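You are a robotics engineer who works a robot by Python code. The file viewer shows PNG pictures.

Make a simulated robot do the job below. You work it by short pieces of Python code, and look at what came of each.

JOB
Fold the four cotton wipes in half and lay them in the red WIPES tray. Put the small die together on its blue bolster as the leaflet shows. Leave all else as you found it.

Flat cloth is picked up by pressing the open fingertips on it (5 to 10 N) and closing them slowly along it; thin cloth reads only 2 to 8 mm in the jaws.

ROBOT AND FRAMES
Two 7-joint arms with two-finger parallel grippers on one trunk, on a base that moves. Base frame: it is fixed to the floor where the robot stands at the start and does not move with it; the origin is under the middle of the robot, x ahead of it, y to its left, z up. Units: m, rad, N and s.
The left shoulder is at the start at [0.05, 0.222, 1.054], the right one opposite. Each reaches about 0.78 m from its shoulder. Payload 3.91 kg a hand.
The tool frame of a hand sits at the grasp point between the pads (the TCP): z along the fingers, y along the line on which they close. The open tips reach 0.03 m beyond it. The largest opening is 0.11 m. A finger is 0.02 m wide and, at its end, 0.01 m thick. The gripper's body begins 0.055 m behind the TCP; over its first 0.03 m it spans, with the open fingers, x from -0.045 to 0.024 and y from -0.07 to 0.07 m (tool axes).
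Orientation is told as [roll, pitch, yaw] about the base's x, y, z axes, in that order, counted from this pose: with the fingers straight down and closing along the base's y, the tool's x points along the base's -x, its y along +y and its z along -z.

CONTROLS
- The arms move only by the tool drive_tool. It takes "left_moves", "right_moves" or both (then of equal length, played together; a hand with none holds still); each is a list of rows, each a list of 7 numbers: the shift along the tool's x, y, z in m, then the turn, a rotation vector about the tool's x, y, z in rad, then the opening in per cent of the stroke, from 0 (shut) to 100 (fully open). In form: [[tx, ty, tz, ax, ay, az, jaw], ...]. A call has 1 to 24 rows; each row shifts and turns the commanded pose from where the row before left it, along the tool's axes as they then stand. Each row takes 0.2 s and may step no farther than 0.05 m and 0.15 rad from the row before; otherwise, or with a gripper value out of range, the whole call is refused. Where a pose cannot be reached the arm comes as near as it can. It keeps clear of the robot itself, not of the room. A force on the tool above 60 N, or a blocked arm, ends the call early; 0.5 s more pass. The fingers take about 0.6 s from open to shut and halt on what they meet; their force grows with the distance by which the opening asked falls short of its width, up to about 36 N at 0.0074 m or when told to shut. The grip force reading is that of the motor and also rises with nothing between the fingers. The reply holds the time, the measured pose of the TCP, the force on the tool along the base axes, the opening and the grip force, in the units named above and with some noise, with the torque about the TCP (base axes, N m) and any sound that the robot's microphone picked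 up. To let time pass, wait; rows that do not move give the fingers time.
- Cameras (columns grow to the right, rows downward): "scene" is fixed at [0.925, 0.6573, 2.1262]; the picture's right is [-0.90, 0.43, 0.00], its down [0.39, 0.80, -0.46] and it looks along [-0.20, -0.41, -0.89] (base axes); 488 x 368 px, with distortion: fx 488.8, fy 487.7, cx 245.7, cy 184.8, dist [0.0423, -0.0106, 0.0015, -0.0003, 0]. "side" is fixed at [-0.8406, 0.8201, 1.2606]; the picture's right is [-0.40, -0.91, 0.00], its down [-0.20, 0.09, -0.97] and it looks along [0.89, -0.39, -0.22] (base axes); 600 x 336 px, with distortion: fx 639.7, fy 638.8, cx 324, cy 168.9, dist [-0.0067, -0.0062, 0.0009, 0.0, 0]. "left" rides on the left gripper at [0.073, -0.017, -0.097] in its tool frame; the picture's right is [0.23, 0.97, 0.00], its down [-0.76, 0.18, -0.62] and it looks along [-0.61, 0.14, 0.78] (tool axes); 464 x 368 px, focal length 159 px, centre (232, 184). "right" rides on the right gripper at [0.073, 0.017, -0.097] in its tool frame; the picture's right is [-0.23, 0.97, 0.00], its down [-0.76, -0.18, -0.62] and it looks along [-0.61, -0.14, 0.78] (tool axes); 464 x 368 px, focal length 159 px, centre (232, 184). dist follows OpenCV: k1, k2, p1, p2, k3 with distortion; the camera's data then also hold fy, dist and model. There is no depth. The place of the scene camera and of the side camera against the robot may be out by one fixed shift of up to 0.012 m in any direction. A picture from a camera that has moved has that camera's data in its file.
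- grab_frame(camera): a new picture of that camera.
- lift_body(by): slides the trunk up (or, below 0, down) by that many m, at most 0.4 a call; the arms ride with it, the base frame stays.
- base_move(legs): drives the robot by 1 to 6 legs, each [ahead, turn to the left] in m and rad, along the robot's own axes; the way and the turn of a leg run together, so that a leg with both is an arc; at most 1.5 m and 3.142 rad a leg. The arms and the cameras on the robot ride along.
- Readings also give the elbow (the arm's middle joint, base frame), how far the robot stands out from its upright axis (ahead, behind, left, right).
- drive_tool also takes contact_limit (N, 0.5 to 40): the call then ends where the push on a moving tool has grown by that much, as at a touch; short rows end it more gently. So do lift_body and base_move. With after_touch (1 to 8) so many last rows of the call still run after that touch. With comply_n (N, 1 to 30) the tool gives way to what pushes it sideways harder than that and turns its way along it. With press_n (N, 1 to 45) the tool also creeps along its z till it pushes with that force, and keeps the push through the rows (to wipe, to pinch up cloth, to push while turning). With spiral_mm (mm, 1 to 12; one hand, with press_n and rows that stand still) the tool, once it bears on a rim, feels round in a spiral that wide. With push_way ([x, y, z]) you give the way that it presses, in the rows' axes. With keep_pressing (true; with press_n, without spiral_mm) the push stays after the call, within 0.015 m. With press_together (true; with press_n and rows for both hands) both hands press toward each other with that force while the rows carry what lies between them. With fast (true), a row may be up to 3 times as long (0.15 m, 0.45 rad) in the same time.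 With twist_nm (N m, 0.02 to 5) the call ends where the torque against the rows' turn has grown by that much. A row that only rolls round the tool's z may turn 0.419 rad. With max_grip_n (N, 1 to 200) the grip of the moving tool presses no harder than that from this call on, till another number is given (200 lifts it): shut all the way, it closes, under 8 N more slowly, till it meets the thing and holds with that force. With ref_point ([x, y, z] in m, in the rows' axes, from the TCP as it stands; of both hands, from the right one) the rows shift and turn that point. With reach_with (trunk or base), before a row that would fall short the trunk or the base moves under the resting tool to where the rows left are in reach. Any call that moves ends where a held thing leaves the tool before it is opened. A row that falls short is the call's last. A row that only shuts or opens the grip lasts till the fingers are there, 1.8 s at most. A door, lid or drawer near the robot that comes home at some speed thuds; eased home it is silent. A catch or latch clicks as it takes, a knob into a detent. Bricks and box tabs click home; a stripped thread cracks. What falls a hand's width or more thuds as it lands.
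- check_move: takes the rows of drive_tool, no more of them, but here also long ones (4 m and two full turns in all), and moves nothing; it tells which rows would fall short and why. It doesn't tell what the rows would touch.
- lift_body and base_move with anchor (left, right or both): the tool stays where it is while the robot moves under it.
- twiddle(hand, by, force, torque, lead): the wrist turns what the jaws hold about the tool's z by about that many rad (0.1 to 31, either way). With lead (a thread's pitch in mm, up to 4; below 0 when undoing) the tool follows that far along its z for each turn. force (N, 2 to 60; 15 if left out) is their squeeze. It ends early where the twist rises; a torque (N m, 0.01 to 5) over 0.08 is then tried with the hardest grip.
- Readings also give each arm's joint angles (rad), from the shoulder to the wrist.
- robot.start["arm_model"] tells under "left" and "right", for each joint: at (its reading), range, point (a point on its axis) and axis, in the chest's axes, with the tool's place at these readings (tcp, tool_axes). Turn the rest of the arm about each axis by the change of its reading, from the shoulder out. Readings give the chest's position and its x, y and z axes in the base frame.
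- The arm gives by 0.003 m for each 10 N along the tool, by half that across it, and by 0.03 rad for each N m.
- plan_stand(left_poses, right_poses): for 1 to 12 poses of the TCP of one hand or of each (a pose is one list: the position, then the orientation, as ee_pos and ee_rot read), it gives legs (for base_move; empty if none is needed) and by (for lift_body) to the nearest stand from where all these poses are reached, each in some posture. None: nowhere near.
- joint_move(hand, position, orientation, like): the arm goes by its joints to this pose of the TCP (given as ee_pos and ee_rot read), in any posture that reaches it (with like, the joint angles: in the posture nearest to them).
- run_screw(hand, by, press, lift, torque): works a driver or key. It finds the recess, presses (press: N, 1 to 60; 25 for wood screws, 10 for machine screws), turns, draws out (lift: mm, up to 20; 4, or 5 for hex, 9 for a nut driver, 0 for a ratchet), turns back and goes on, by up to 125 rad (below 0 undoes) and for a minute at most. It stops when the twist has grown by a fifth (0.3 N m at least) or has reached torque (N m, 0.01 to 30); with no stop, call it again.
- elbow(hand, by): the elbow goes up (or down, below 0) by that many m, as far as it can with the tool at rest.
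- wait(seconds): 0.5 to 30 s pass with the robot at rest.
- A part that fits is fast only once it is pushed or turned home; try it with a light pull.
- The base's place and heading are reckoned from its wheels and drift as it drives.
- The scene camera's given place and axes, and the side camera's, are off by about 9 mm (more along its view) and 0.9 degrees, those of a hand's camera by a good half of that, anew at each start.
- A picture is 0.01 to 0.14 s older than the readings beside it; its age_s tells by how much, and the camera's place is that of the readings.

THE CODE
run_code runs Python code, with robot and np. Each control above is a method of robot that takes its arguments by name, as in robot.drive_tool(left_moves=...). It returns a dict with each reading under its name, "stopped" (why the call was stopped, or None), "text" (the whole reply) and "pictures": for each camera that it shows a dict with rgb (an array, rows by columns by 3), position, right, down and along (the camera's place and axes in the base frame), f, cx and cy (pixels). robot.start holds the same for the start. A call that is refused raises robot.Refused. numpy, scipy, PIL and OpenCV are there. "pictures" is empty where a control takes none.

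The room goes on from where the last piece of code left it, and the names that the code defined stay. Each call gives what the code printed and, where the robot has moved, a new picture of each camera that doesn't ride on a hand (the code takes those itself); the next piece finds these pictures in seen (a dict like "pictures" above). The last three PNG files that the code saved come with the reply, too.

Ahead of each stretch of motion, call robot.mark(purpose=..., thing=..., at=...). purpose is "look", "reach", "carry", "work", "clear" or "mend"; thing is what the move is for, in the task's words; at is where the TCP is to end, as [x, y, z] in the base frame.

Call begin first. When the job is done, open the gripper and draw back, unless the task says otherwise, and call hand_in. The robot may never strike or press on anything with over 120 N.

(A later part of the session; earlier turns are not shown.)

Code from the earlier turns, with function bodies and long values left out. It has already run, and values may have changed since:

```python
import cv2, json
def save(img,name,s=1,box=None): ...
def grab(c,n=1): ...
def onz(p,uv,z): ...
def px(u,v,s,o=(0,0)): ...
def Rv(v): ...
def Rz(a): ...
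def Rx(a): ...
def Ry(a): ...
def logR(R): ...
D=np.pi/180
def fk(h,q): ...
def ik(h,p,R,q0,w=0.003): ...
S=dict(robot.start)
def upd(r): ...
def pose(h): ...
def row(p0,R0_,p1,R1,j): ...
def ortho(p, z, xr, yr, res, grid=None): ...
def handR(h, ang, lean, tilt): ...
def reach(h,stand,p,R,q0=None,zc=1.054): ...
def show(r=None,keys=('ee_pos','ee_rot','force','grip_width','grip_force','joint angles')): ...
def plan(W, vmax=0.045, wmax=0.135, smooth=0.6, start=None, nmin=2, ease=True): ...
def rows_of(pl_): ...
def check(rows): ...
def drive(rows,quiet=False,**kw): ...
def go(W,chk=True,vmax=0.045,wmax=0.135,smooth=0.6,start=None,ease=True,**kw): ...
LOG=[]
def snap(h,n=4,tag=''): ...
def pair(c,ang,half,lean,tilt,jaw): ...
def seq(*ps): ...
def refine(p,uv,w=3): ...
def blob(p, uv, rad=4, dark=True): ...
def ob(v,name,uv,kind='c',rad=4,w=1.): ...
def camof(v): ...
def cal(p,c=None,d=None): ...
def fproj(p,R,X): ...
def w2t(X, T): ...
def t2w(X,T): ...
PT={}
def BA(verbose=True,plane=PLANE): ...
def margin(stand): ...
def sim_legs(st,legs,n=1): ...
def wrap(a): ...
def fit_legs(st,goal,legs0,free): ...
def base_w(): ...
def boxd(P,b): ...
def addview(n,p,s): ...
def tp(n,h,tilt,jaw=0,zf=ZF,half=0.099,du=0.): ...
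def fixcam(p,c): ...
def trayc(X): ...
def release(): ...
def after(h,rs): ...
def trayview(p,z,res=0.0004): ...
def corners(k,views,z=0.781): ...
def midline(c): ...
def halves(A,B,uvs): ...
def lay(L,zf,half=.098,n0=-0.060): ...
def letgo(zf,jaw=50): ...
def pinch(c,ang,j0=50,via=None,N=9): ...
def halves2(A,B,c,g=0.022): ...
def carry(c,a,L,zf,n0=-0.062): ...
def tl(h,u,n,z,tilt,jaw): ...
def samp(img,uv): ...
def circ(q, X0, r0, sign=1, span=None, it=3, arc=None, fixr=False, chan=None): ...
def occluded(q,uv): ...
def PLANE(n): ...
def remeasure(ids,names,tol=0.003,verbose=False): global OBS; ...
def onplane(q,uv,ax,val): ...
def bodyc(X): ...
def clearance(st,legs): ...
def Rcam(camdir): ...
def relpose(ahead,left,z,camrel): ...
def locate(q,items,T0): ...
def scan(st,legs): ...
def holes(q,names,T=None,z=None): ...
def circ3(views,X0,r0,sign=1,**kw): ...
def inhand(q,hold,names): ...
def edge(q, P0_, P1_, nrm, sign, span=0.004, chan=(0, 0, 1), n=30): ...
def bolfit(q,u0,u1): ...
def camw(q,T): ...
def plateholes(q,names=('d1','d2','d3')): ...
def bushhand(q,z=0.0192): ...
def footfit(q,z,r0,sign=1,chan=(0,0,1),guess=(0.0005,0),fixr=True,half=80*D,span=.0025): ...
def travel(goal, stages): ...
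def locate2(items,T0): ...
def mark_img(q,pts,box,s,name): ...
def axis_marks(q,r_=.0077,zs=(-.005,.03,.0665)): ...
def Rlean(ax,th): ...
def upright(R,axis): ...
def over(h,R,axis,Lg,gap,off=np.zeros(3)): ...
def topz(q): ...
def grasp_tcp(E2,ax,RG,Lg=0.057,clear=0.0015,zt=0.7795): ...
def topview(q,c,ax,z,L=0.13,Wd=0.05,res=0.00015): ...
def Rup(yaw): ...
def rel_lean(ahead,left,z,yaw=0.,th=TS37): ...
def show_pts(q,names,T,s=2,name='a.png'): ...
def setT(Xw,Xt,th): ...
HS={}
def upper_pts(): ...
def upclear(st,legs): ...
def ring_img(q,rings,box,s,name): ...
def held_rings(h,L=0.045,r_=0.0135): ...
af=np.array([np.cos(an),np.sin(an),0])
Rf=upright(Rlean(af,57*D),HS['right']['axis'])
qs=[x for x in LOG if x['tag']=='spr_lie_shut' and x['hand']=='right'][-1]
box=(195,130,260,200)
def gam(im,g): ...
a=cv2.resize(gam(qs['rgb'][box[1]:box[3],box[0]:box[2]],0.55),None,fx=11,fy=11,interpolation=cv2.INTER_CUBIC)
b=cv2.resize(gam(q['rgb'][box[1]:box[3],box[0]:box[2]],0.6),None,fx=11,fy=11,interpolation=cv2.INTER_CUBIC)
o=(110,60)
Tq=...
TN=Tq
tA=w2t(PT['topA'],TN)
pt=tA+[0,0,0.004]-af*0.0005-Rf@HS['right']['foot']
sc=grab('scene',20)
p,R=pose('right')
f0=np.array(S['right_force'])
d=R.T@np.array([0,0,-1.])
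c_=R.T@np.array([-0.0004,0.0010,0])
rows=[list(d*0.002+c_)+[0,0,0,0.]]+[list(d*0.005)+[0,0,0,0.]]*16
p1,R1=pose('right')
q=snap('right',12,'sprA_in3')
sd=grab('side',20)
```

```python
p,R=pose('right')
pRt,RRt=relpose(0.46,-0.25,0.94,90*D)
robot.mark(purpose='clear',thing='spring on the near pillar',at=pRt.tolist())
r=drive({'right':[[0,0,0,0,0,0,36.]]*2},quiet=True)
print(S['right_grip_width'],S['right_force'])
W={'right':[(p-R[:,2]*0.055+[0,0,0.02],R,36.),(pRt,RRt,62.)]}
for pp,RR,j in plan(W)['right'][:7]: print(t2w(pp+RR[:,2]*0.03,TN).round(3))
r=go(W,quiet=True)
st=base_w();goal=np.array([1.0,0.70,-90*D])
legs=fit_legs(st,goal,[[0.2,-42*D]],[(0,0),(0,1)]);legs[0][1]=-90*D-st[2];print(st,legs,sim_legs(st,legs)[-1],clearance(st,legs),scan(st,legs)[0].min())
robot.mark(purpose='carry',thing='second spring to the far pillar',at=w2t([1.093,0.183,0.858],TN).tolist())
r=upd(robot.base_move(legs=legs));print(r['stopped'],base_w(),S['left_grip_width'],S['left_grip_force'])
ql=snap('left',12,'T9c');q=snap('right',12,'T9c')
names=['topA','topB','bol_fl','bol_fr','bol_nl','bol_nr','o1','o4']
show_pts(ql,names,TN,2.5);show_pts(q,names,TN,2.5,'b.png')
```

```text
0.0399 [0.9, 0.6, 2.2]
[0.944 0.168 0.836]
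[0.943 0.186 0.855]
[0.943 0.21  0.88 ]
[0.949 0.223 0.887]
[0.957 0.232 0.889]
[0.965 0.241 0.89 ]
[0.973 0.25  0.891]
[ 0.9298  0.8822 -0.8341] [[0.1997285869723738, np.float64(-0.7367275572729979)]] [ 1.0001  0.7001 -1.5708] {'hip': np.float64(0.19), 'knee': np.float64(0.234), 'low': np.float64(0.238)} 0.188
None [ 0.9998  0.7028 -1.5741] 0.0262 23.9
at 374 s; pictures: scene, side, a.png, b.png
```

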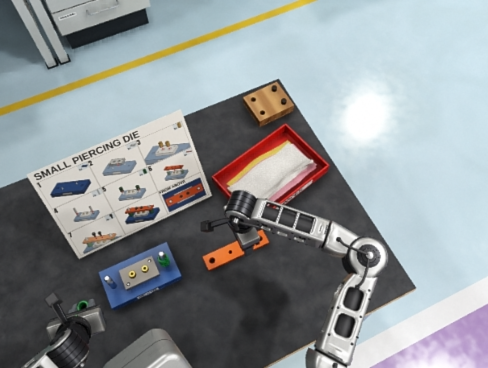

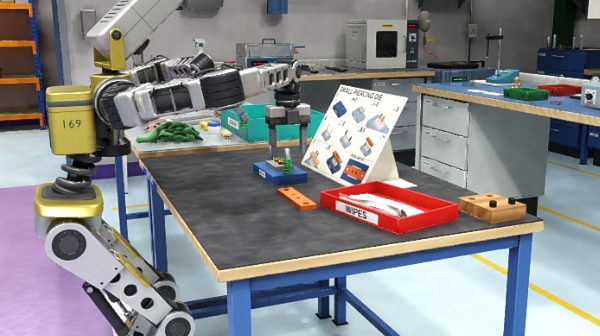

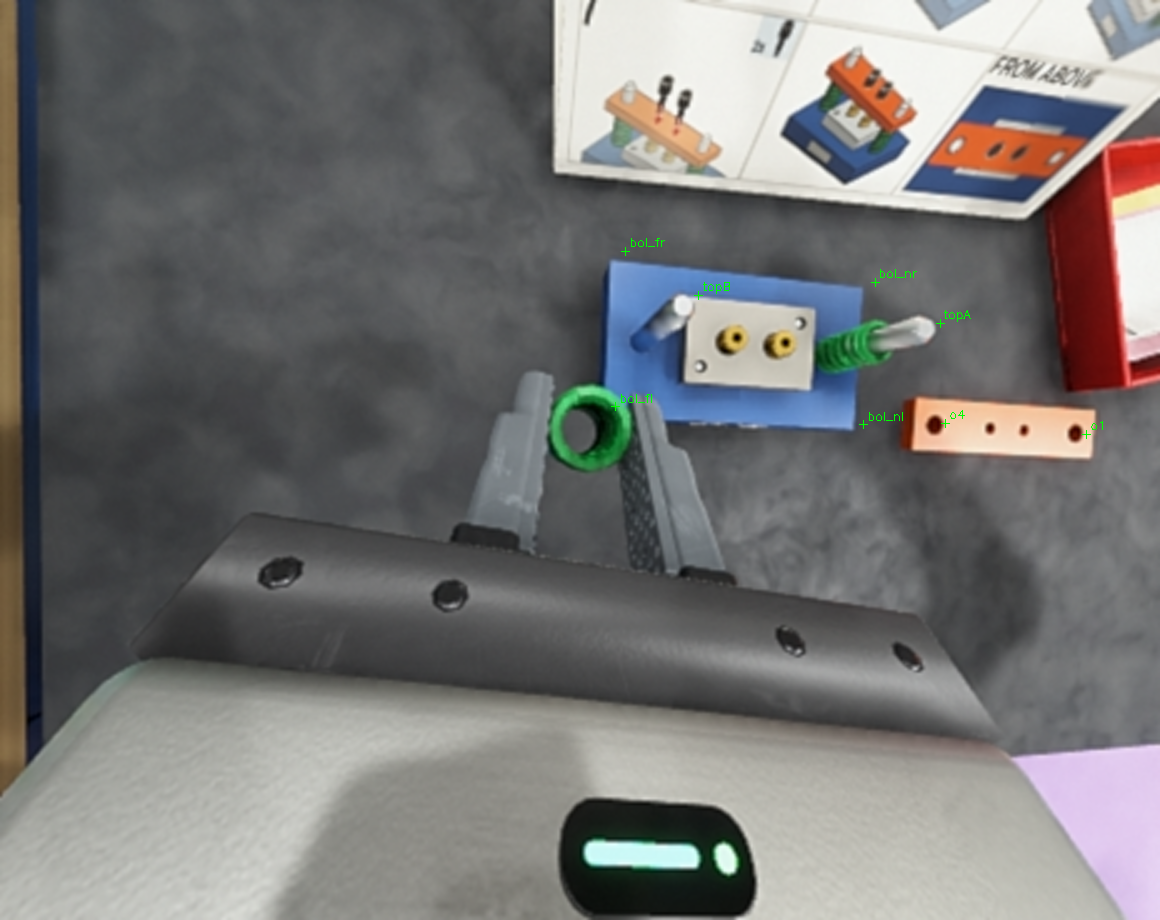

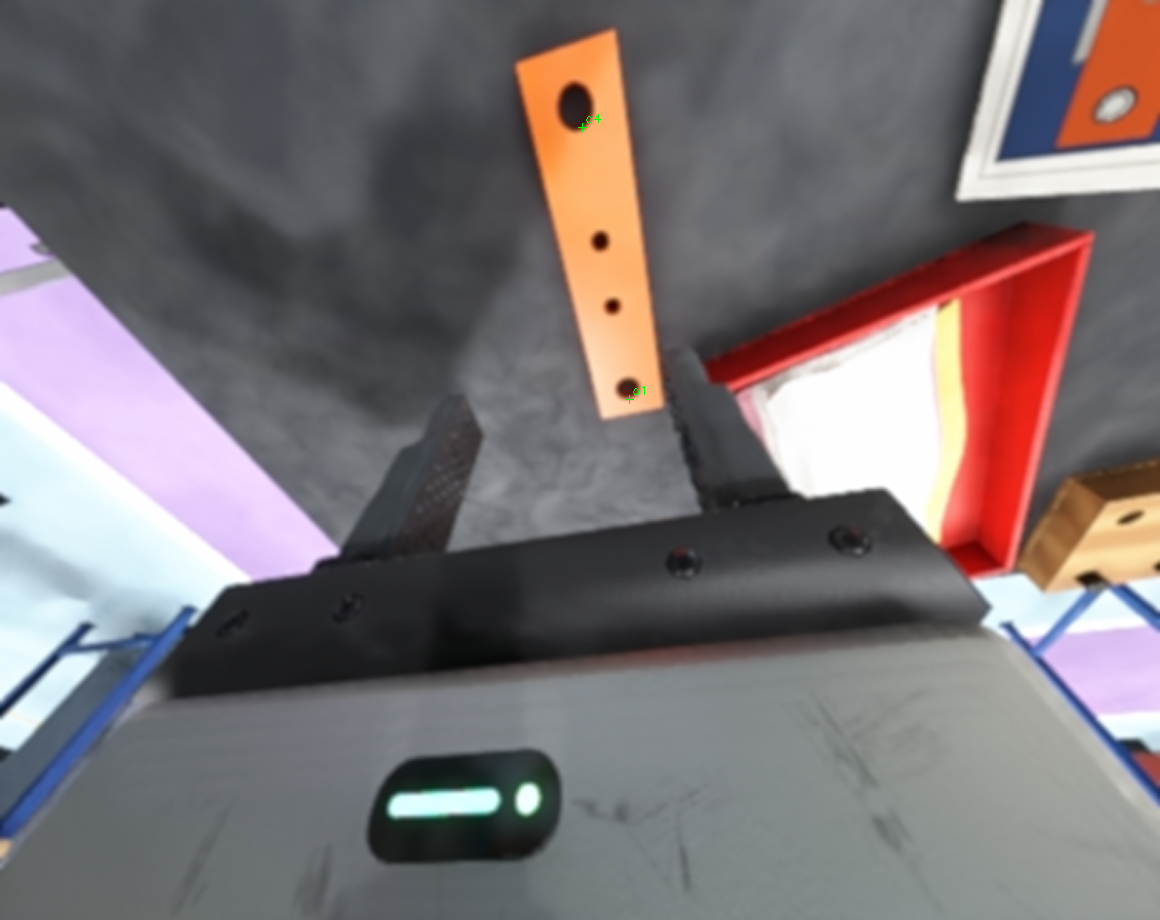

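```python
it=[(ql,PT['bol_fr'],px(611,261,2.5)),(ql,PT['bol_nr'],px(862,288,2.5)),(ql,PT['bol_nl'],px(853,429,2.5)),(ql,PT['topB'],px(682,305,2.5)),(ql,PT['o4'],px(934,425,2.5)),(ql,PT['o1'],px(1075,433,2.5))]
TN=locate2(it,TN);print(base_w())
oL_=holes(ql,['o1','o2','o3','o4']);oR_=holes(q,['o1','o2','o3','o4'])
tB=circ(cal(ql),w2t(PT['topB'],TN),0.0055,sign=-1,span=0.003,chan=[1,0,0]);print(tB,w2t(PT['topB'],TN))
p,R=pose('left');f=p+R@HS['left']['foot'];a=R@HS['left']['axis'];print(a)
top=f-a*0.0445
print('spring top',circ(cal(ql),top,0.0138,sign=-1,span=0.003,chan=[-.5,1,-.5]),top)
ring_img(ql,held_rings('left')+[(f,a,0.009,(255,0,0)),(tB[0],[0,0,1],0.0055,(0,255,255))],(205,105,300,200),10,'a.png')
```

```text
T [ 0.3032 -0.3072 -0.0445] res [-0.3 -0.6  0.1 -0.7 -0.1  0.2 -0.7  0.5  0.7  0.2  1.2  0.4]
[ 0.9976  0.6972 -1.5885]
o1 [ 0.9808 -0.0804  0.7919] [ 3.8 -0.7] 7.48 0.18
o2 [ 1.0354 -0.0839  0.7916] [ 1.5 -1.4] 3.91 0.26
o3 [ 1.0724 -0.0852  0.7918] [ 2.3 -0.7] 4.47 0.24
o4 [ 1.1287 -0.0883  0.7918] [ 1.7 -0.8] 7.9 0.18
o1 [ 0.9762 -0.081   0.7919] [-0.9 -1.3] 7.54 0.21
o2 [ 1.0326 -0.084   0.7916] [-1.3 -1.5] 4.13 0.26
o3 [ 1.0687 -0.0863  0.7918] [-1.5 -1.8] 4.38 0.26
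o4 [ 1.1252 -0.0891  0.7918] [-1.7 -1.6] 8.14 0.07
(array([ 1.3934, -0.1483,  0.8835]), np.float64(0.005394814893132876), 0.00012646274455926833) [ 1.3948 -0.1476  0.8835]
[-0.0031  0.0006 -1.    ]
spring top (array([ 1.4573, -0.0801,  0.9663]), np.float64(0.013292814294862836), 0.00010997664824396319) [ 1.4576 -0.0799  0.9663]
at 374 s; pictures: a.png
```

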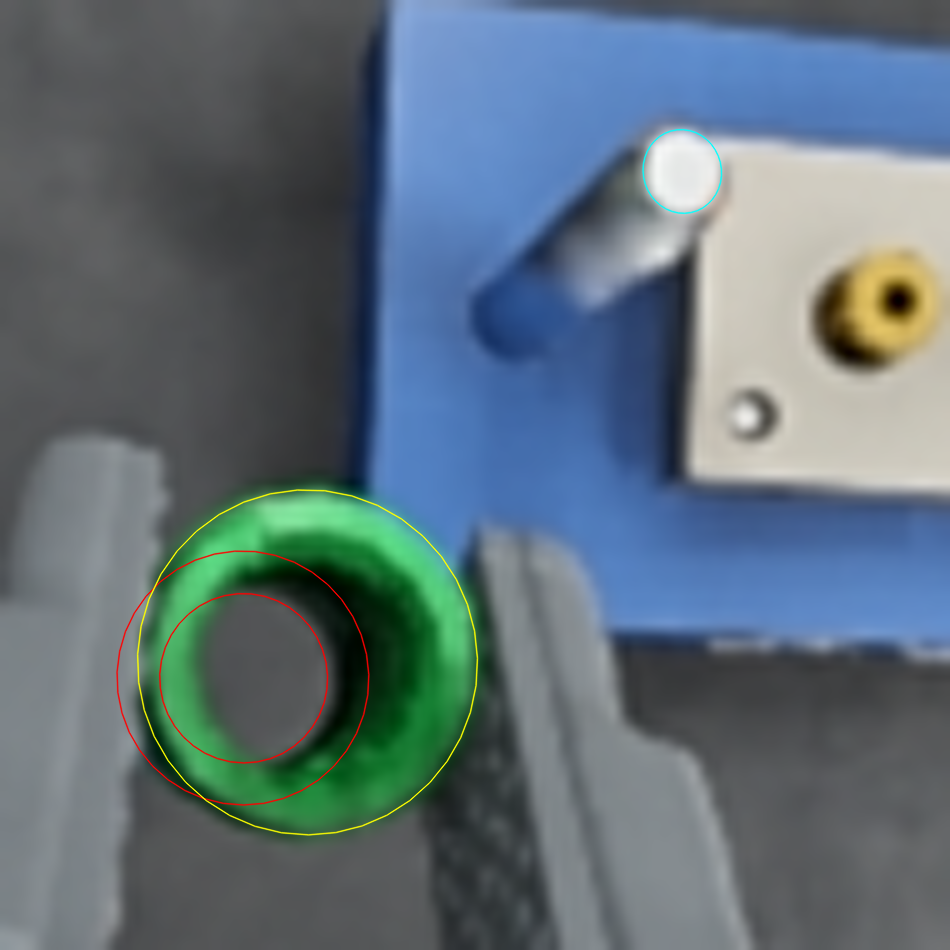

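```python
tB=tB[0]+[0.0003,0.0002,0]
Rl=upright(pose('left')[1],HS['left']['axis']);ptl=tB+[0,0,0.004]-Rl@HS['left']['foot']
Cp=np.mean(list(oR_.values()),0)+[0.0005,0.0003,0];aP=-0.054
Rp=Rcam(aP);pp_=np.r_[Cp[:2],0.8112]
W={'left':[(ptl+[0.008,0.008,0.014],Rl,0.),(ptl,Rl,0.)],'right':[(pp_+[0,0.002,0.035],Rp,62.),(pp_,Rp,60.)]}
robot.mark(purpose='carry',thing='second spring over the far pillar',at=(ptl-[0,0,0.078]).tolist())
r=go(W,vmax=0.03,quiet=True)
print(pose('left')[0],ptl,pose('right')[0],pp_,S['left_force'],S['right_force'])
ql=snap('left',16,'sprB_in1');q=snap('right',16,'oplate_open')
p,R=pose('left');f=p+R@HS['left']['foot'];a=R@HS['left']['axis']
ring_img(ql,held_rings('left')+[(f,a,0.009,(255,0,0)),(tB,[0,0,1],0.0055,(0,255,255))],(205,140,270,200),12,'a.png')
sd=grab('side',20);save(sd['rgb'],'b.png',16,(250,115,310,175))
oR2=holes(q,['o2','o3','o4']);save(q['rgb'],'c.png',2.2)
```

```text
[ 1.3959 -0.1394  0.9357] [ 1.3957 -0.1383  0.936 ] [ 1.0513 -0.0849  0.8107] [ 1.0512 -0.0848  0.8112] [0.1, 0.4, -2.8] [-0.3, -0.5, 1.5]
o2 [ 1.0322 -0.0841  0.7916] [-1.8 -1.6] 5.01 0.09
o3 [ 1.068  -0.086   0.7918] [-2.1 -1.5] 5.09 0.06
o4 [ 1.1248 -0.089   0.7918] [-2.1 -1.5] 8.65 0.06
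at 376 s; pictures: scene, side, a.png, b.png, c.png
```

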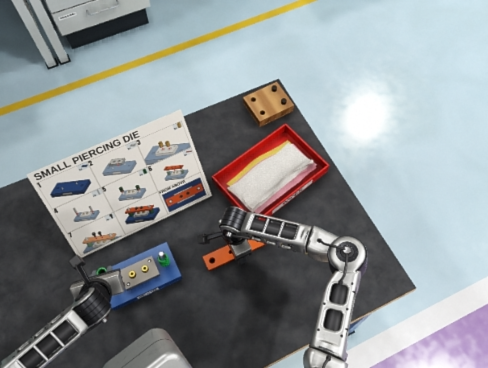

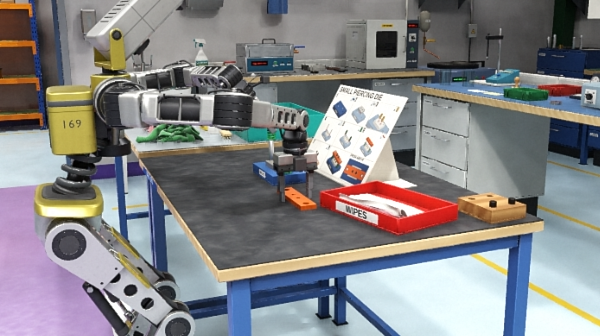

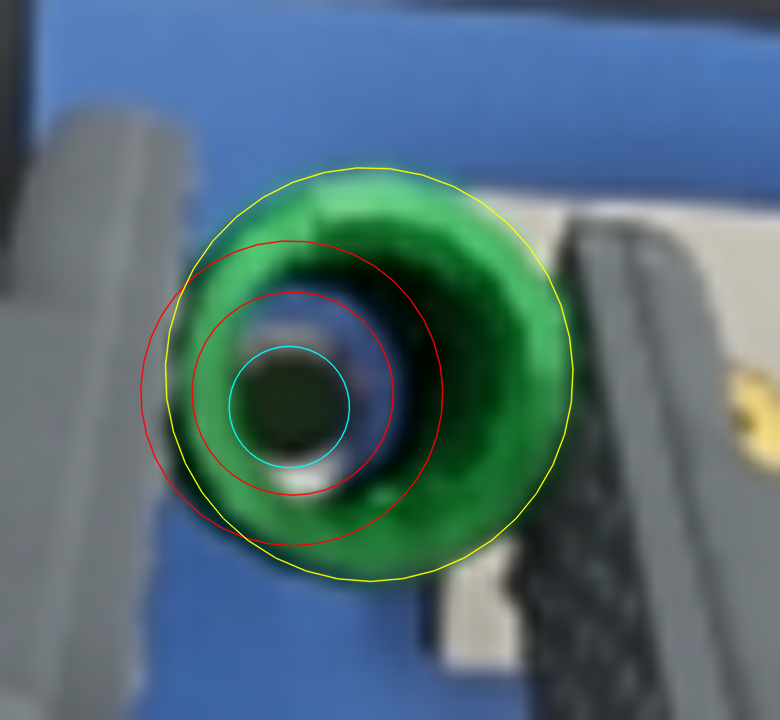

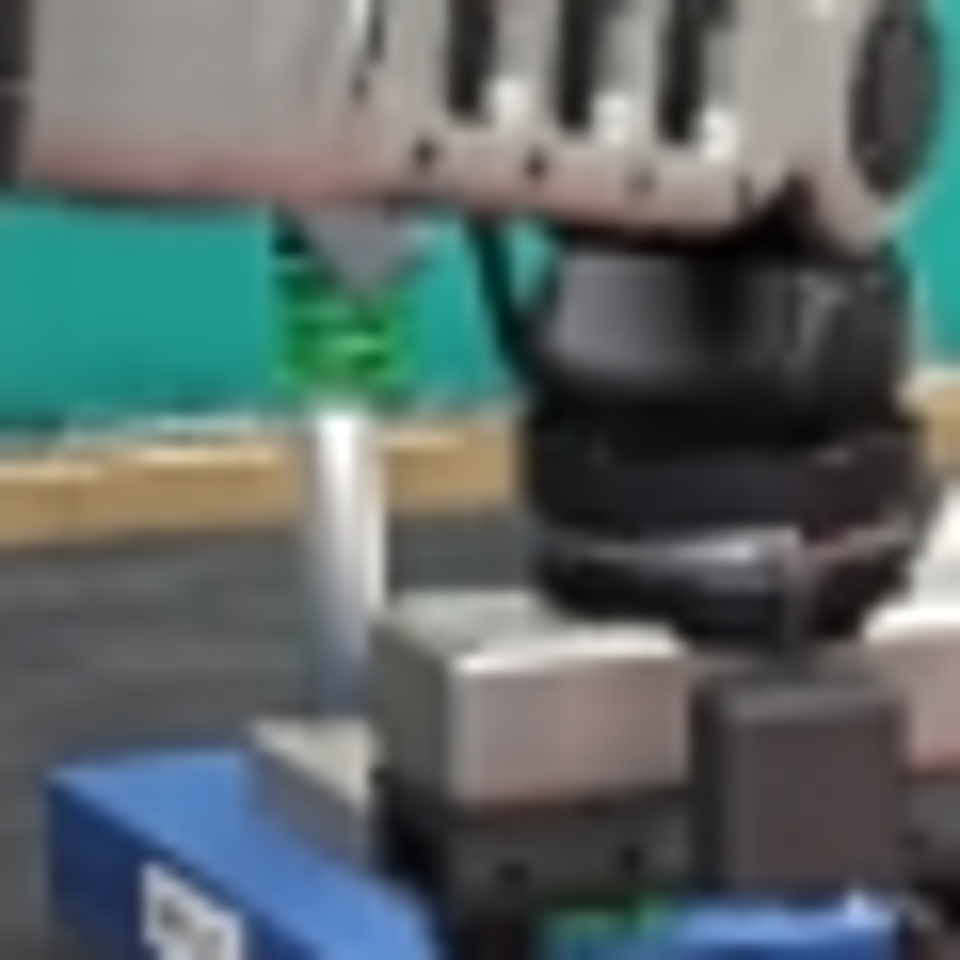

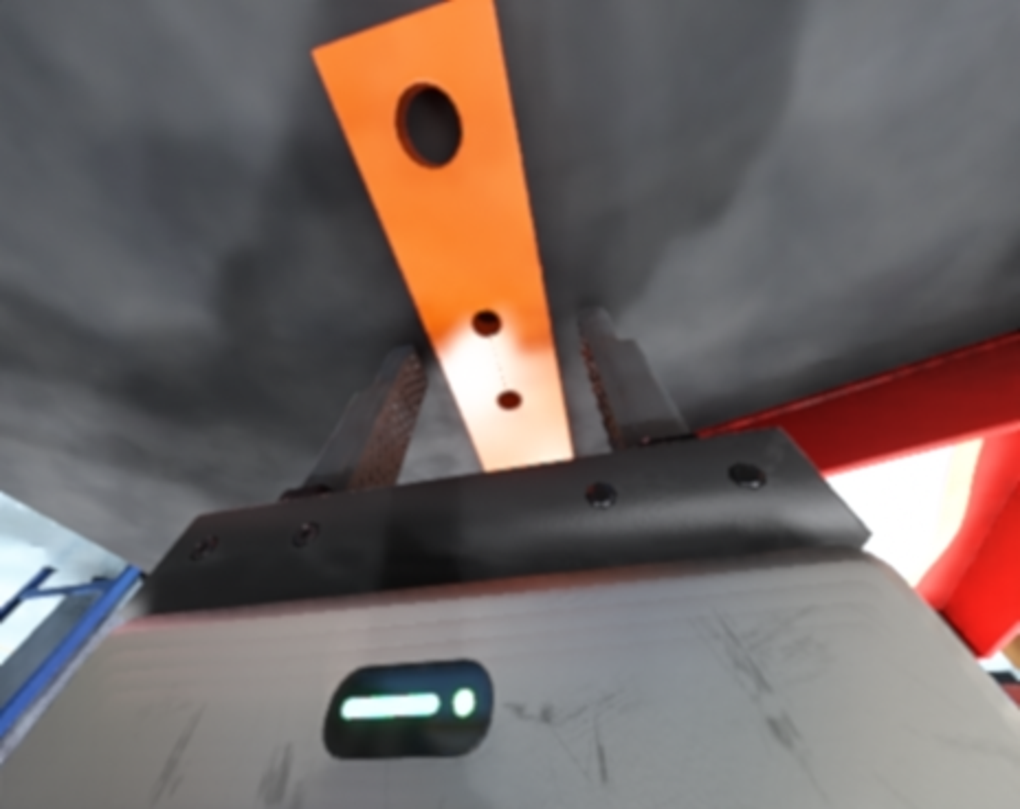

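```python
p,R=pose('left');f0=np.array(S['left_force'])
d=R.T@np.array([0,0,-1.]);c_=R.T@np.array([-0.0002,0.0007,0])
rows=[list(d*0.002+c_)+[0,0,0,0.]]+[list(d*0.005)+[0,0,0,0.]]*16
r=drive({'left':rows},contact_limit=6,quiet=True)
p1,R1=pose('left');print(p1,(p1-p)*1000,np.array(S['left_force'])-f0,S['left_grip_width'],'foot z',(p1+R1@HS['left']['foot'])[2])
ql=snap('left',12,'sprB_in2')
ring_img(ql,held_rings('left')+[(tB,[0,0,1],0.0055,(0,255,255))],(170,100,330,220),6,'a.png')
```

```text
STOPPED: stopped in row 17 (left hand): the force on the tool changed by as much as was asked; the commanded pose now lies on the row's line, as far along as the tool got
[ 1.3958 -0.1389  0.8579] [ -0.1   0.5 -77.8] [-1.1 -0.4  0.6] 0.0262 foot z 0.8094003047579323
at 380 s; pictures: scene, side, a.png
```

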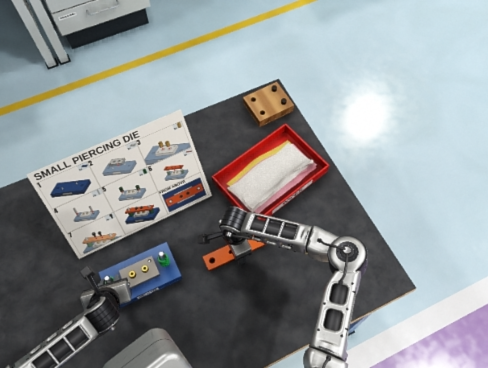

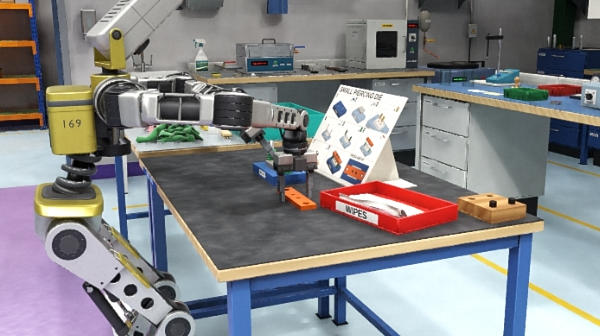

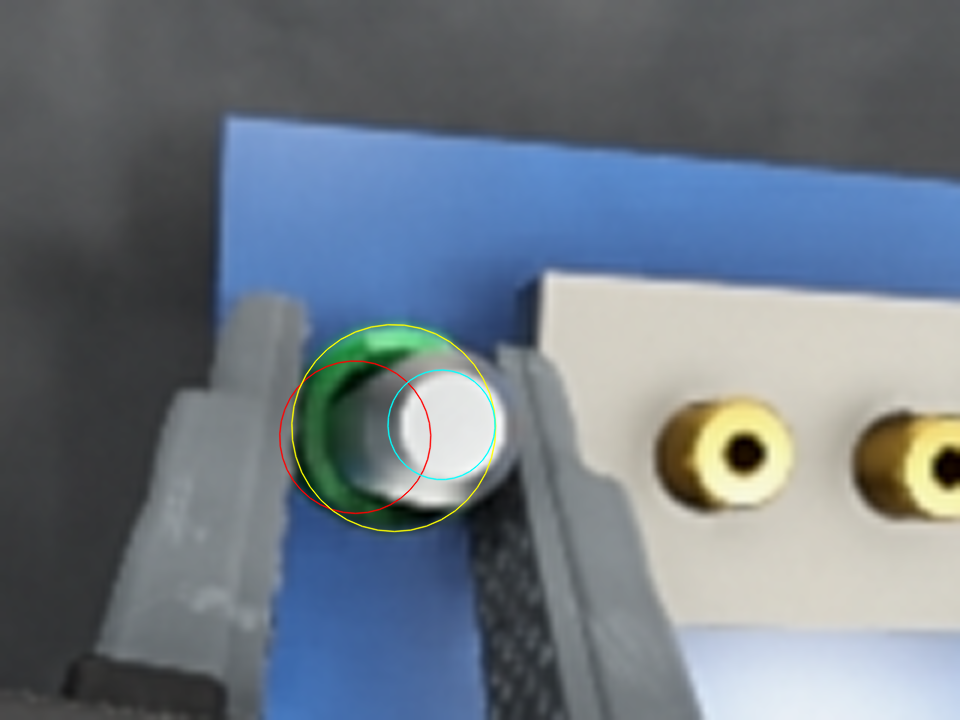

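```python
p,R=pose('left')
pLt,RLt=rel_lean(0.425,0.18,0.96,-8*D)
robot.mark(purpose='clear',thing='spring on the far pillar',at=pLt.tolist())
r=drive({'left':[[0,0,0,0,0,0,34.]]*2,'right':[[0,0,0,0,0,0,0.]]*2},max_grip_n=200,quiet=True)
print(S['left_grip_width'],S['right_grip_width'],S['right_grip_force'],S['right_force'],pose('right')[0])
r=go({'left':[(p-R[:,2]*0.05+[0,0,0.02],R,34.),(pLt,RLt,36.)]},quiet=True)
print(S['left_grip_width'],S['right_grip_width'],S['right_grip_force'],S['right_force'])
q=snap('right',16,'oplate_shut');ql=snap('left',16,'springs_done')
oR3=holes(q,['o2','o3','o4']);p,R=pose('right')
print({k:(R.T@(v-p)).round(4) for k,v in oR3.items()})
save(ql['rgb'],'a.png',5,(190,60,440,200))
```

```text
0.0374 0.0437 35.9 [-0.4, 0.1, 1.2] [ 1.0513 -0.0851  0.8112]
0.0403 0.0437 35.8 [-0.8, 1.1, 1.2]
o2 [ 1.0324 -0.0837  0.7916] [-1.5 -1.2] 4.97 0.13
o3 [ 1.0681 -0.0856  0.7918] [-2.  -1.1] 5.04 0.1
o4 [ 1.1249 -0.0887  0.7918] [-2.1 -1.2] 8.65 0.06
{'o2': array([-0.019 , -0.0002,  0.0195]), 'o3': array([ 0.0168, -0.0003,  0.0194]), 'o4': array([ 0.0736, -0.0004,  0.0196])}
at 382 s; pictures: scene, side, a.png
```

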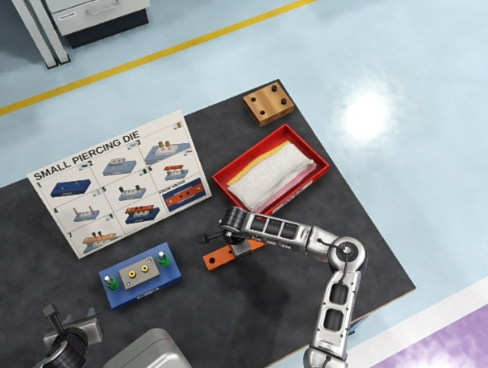

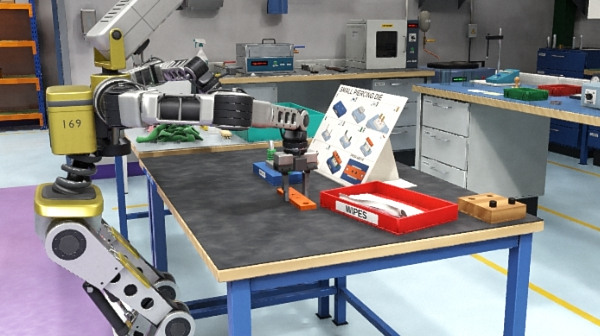

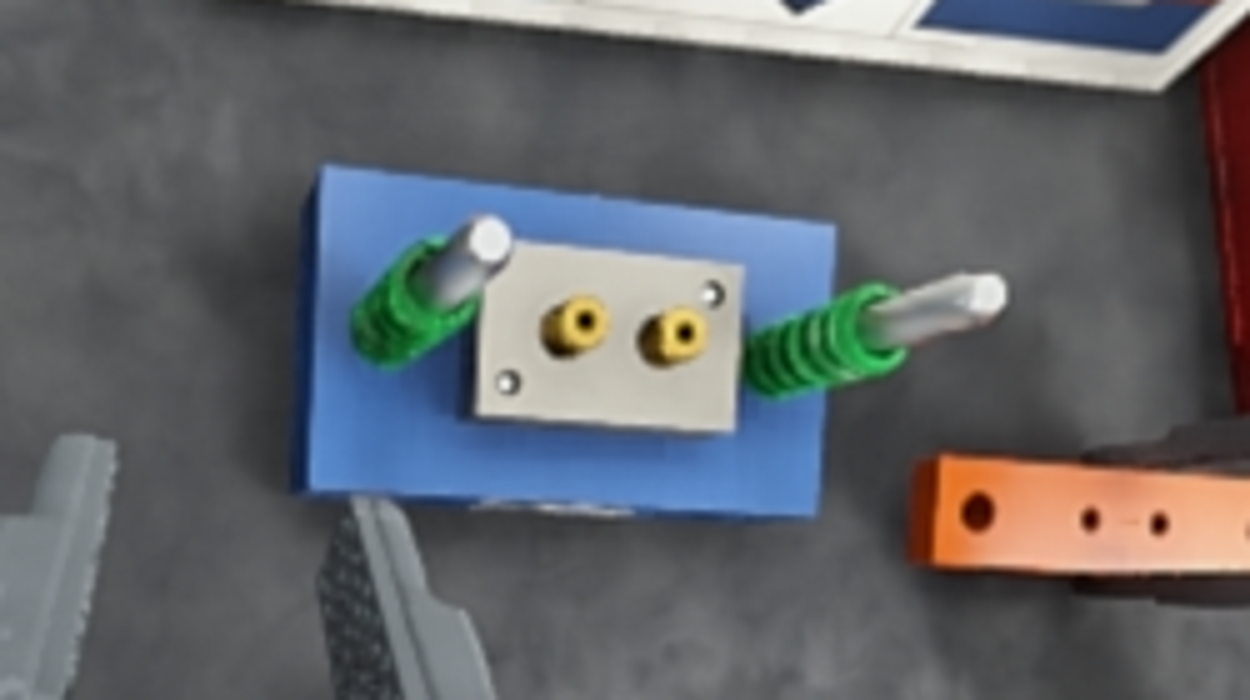

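```python
tB2=circ(cal(ql),w2t(PT['topB'],TN),0.0055,sign=-1,span=0.003,chan=[1,0,0]);print(tB2)
tA2=onz(cal(ql),px(988,293,5,(190,60)),0.8835);print(tA2,np.linalg.norm(tB2[0]-tA2),np.arctan2(*(tB2[0]-tA2)[[1,0]]))
bs=[circ(cal(ql),onz(cal(ql),px(u,v,5,(190,60)),0.838),0.003,sign=1,span=0.0025)[0] for u,v in [(586,319),(685,332)]];print(bs,np.mean(bs,0))
aD=-0.051;Cd=np.r_[(0.5*(tB2[0]+tA2)*0.5+np.mean(bs,0)*0.5)[:2],0.8835];print(Cd)
OP=np.array([-0.0012,-0.0003,0.0315])
Rd=Rcam(aD+0.001);pd_=Cd+[0,0,0.012]-Rd@OP
p,R=pose('right');f0=np.array(S['right_force'])
W={'right':[(p+[0.003,0,0.06],R,0.),(np.r_[(p*0.8+pd_*0.2)[:2],pd_[2]+0.012],Rd,0.),(pd_+[-0.03,0.005,0.008],Rd,0.),(pd_,Rd,0.)]}
print(check(rows_of(plan({'right':W['right']+[(pd_-[0,0,0.045],Rd,0.)]}))))
for pp,RR,j in plan(W,vmax=0.035)['right']: print(t2w(pp+RR@[0.094,0,0.0315],TN).round(3))
```

```text
(array([ 1.3936, -0.1485,  0.8835]), np.float64(0.005550419171135113), 0.00012504608025257343)
[ 1.2441 -0.1408  0.8835] 0.14966154209917348 -0.05115550536767144
[array([ 1.3377, -0.1448,  0.838 ]), array([ 1.3021, -0.1417,  0.838 ])] [ 1.3199 -0.1433  0.838 ]
[ 1.3194 -0.144   0.8835]
every row is in reach
[0.841 0.219 0.78 ]
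[0.842 0.219 0.8  ]
[0.847 0.218 0.832]
[0.861 0.216 0.861]
[0.881 0.212 0.886]
[0.905 0.208 0.903]
[0.936 0.202 0.906]
[0.969 0.196 0.906]
[1.002 0.19  0.905]
[1.035 0.184 0.905]
[1.067 0.179 0.903]
[1.1   0.174 0.898]
[1.113 0.172 0.896]
at 382 s; pictures: scene, side
```

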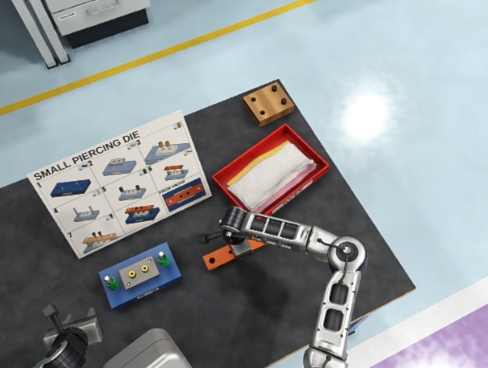

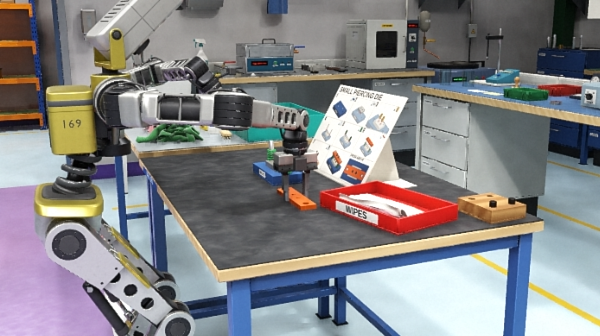

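```python
robot.mark(purpose='carry',thing='orange plate over the pillars onto the springs',at=(pd_-[0,0,0.041]).tolist())
r=go({'right':[(p+[0.003,0,0.05],R,0.)]},vmax=0.022,quiet=True)
p1,R1=pose('right');print(p1,p1-p,np.array(S['right_force'])-f0,S['right_grip_width'],logR(R.T@R1))
qa=snap('right',12,'oplate_up')
OH={'o2':np.array([-0.019,-0.0002,0.0195]),'o3':np.array([0.0168,-0.0003,0.0194]),'o4':np.array([0.0736,-0.0004,0.0196])}
def plate_rings(): 
    p,R=pose('right');return [(p+R@v,R[:,2],0.0086 if k=='o4' else 0.005,(0,255,255)) for k,v in OH.items()]
ring_img(qa,plate_rings(),(130,0,300,220),4,'a.png')
sd=grab('side',12);save(sd['rgb'],'b.png',10,(255,135,335,215))
```

```text
[ 1.0541 -0.085   0.8611] [0.0028 0.0001 0.0499] [ 0.4 -0.6 -7.3] 0.0437 [ 0.     0.001 -0.   ]
at 383 s; pictures: scene, side, a.png, b.png
```

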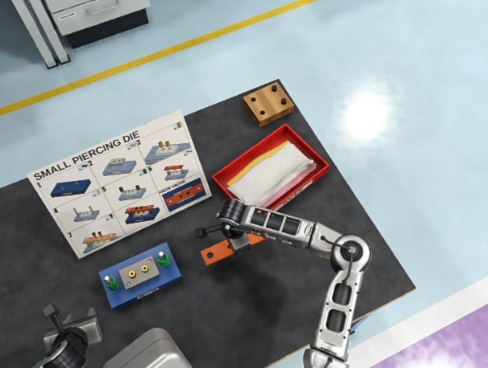

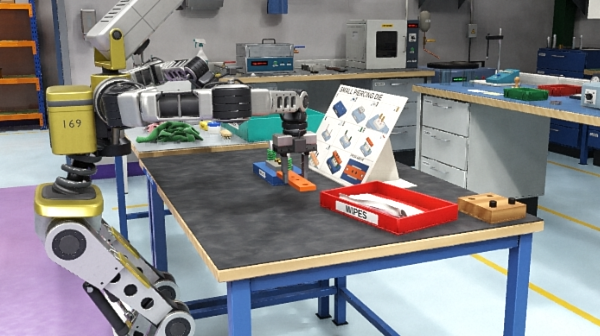

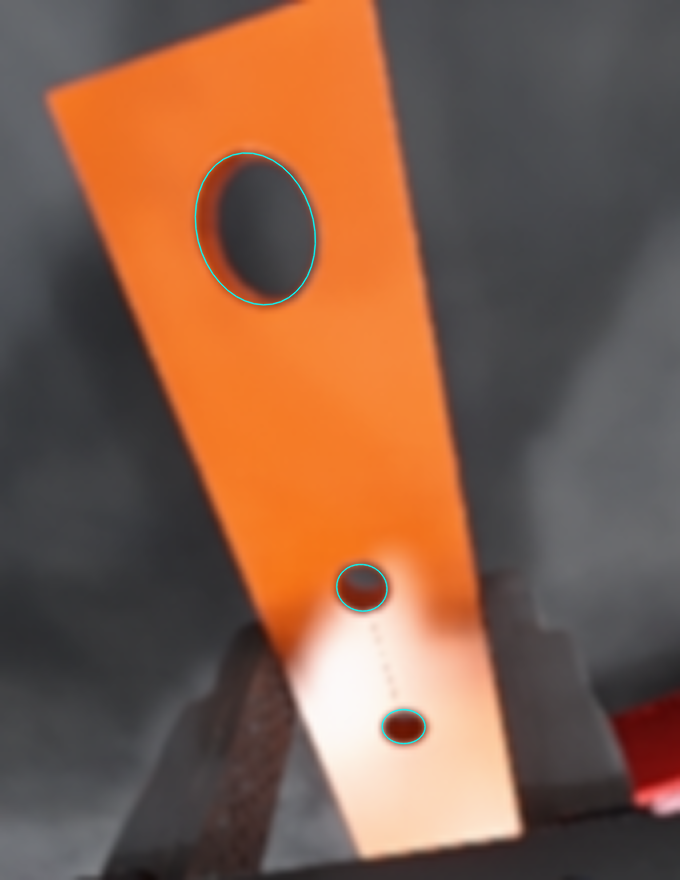

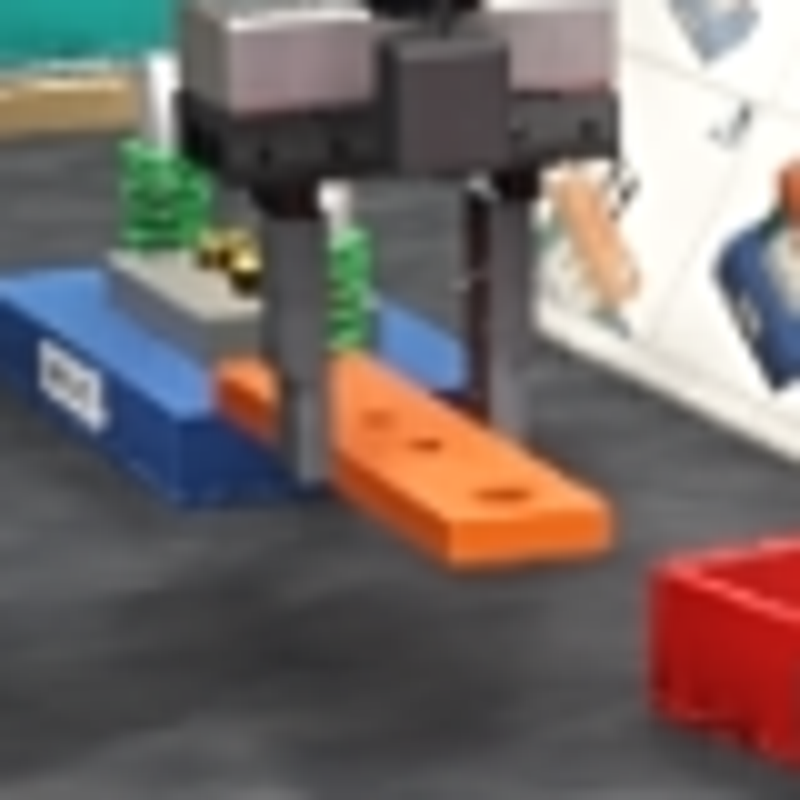

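```python
pd_=Cd+[0,0,0.008]-Rd@OP
W={'right':[(np.r_[(p*0.82+pd_*0.18)[:2],pd_[2]+0.016],Rd,0.),(pd_+[-0.03,0.005,0.008],Rd,0.),(pd_,Rd,0.)]}
r=go(W,vmax=0.032,quiet=True)
p1,R1=pose('right');print(p1,pd_,np.array(S['right_force'])-f0,S['right_grip_width'],logR(Rd.T@R1))
q=snap('right',20,'oplate_in1');ql=snap('left',20,'oplate_in1')
rg=plate_rings()+[(tB2[0],[0,0,1],0.0055,(0,255,0)),(p1+R1@(OH['o4']+[0,0,0.012]),[0,0,1],0.0086,(255,255,0))]
ring_img(q,rg,(160,20,230,95),11,'a.png')
rg=[(p1+R1@(np.array([-0.0012+x,-0.0003,0.0195])),[0,0,1],r_,(0,255,255)) for x,r_ in [(-.075,.0086),(-.018,.005),(.018,.005),(.075,.0086)]]+[(tB2[0],[0,0,1],0.0055,(0,255,0)),(tA2,[0,0,1],0.0055,(0,255,0))]
ring_img(ql,rg,(250,60,450,170),6,'b.png')
sd=grab('side',20);save(sd['rgb'],'c.png',12,(245,120,315,190))
```

```text
[ 1.3206 -0.1443  0.9229] [ 1.3206 -0.1443  0.923 ] [-0.4 -1.2 -8. ] 0.0437 [-0.002  -0.002   0.0036]
at 386 s; pictures: scene, side, a.png, b.png, c.png
```

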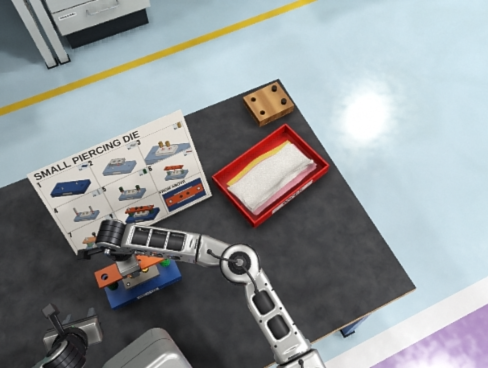

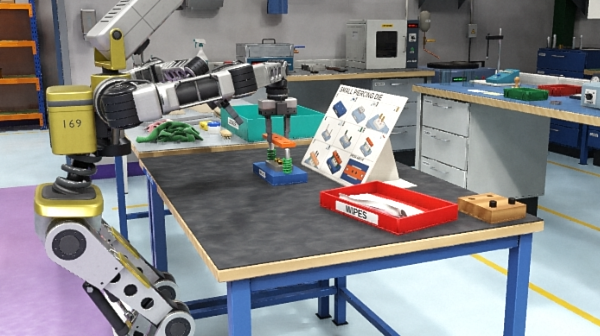

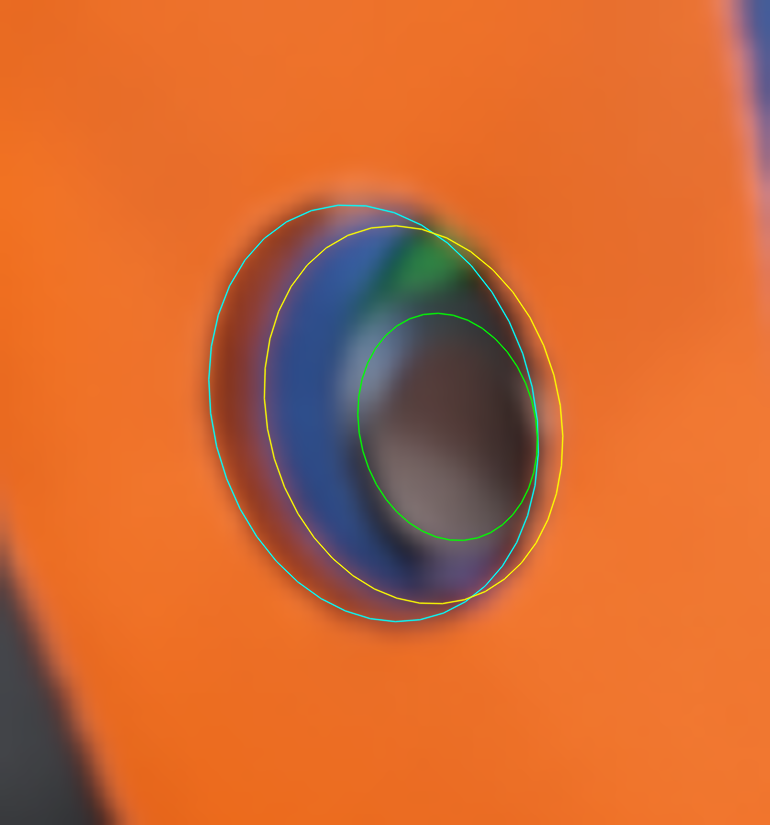

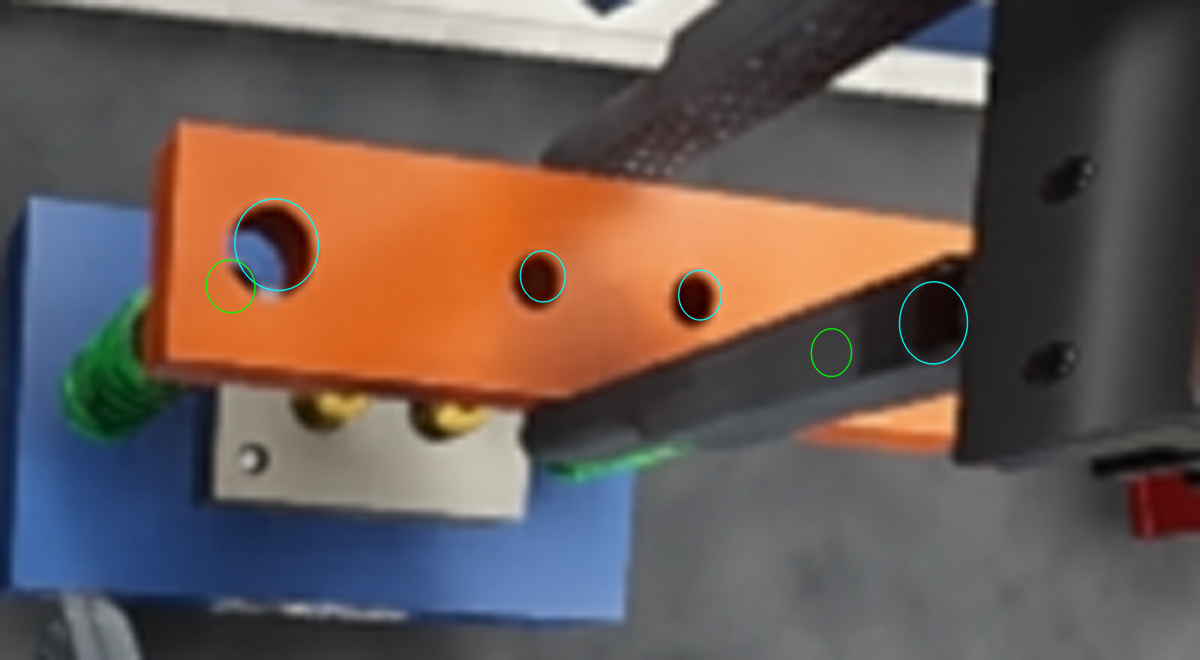

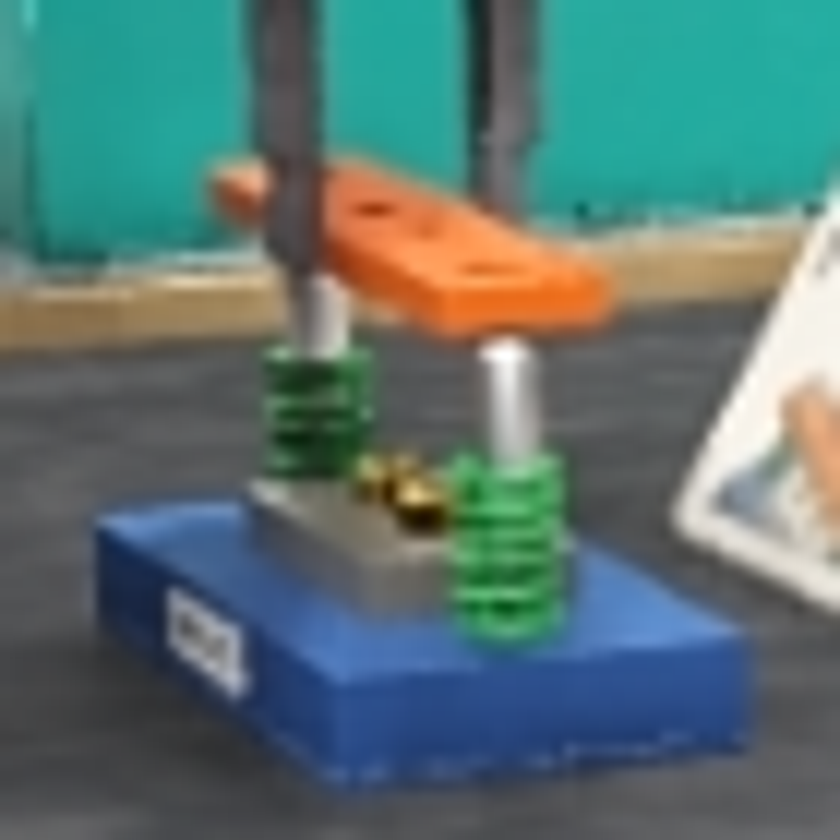

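```python
p,R=pose('right');f1=np.array(S['right_force'])
d=R.T@np.array([0,0,-1.]);c_=R.T@np.array([-0.0012,-0.0012,0])
rows=[list(d*0.003+c_)+[0,0,0,0.]]+[list(d*0.004)+[0,0,0,0.]]*10
r=drive({'right':rows},contact_limit=9,quiet=True)
p1,R1=pose('right');print(p1,(p1-p)*1000,np.array(S['right_force'])-f1,S['right_wrist_torque'],S['right_grip_width'],'plate bottom z',p1[2]-0.0315)
q=snap('right',12,'oplate_in2');ql=snap('left',12,'oplate_in2')
ring_img(q,plate_rings(),(130,0,300,220),4,'a.png');save(ql['rgb'],'b.png',6,(240,60,440,180))
sd=grab('side',20);save(sd['rgb'],'c.png',12,(245,120,315,190))
```

```text
STOPPED: stopped in row 11 (right hand): the force on the tool changed by as much as was asked; the commanded pose now lies on the row's line, as far along as the tool got
[ 1.3194 -0.146   0.8864] [ -1.2  -1.7 -36.5] [ 0.  -0.3  3.8] [0.16, -0.19, 0.04] 0.0437 plate bottom z 0.8549
at 389 s; pictures: scene, side, a.png, b.png, c.png
```

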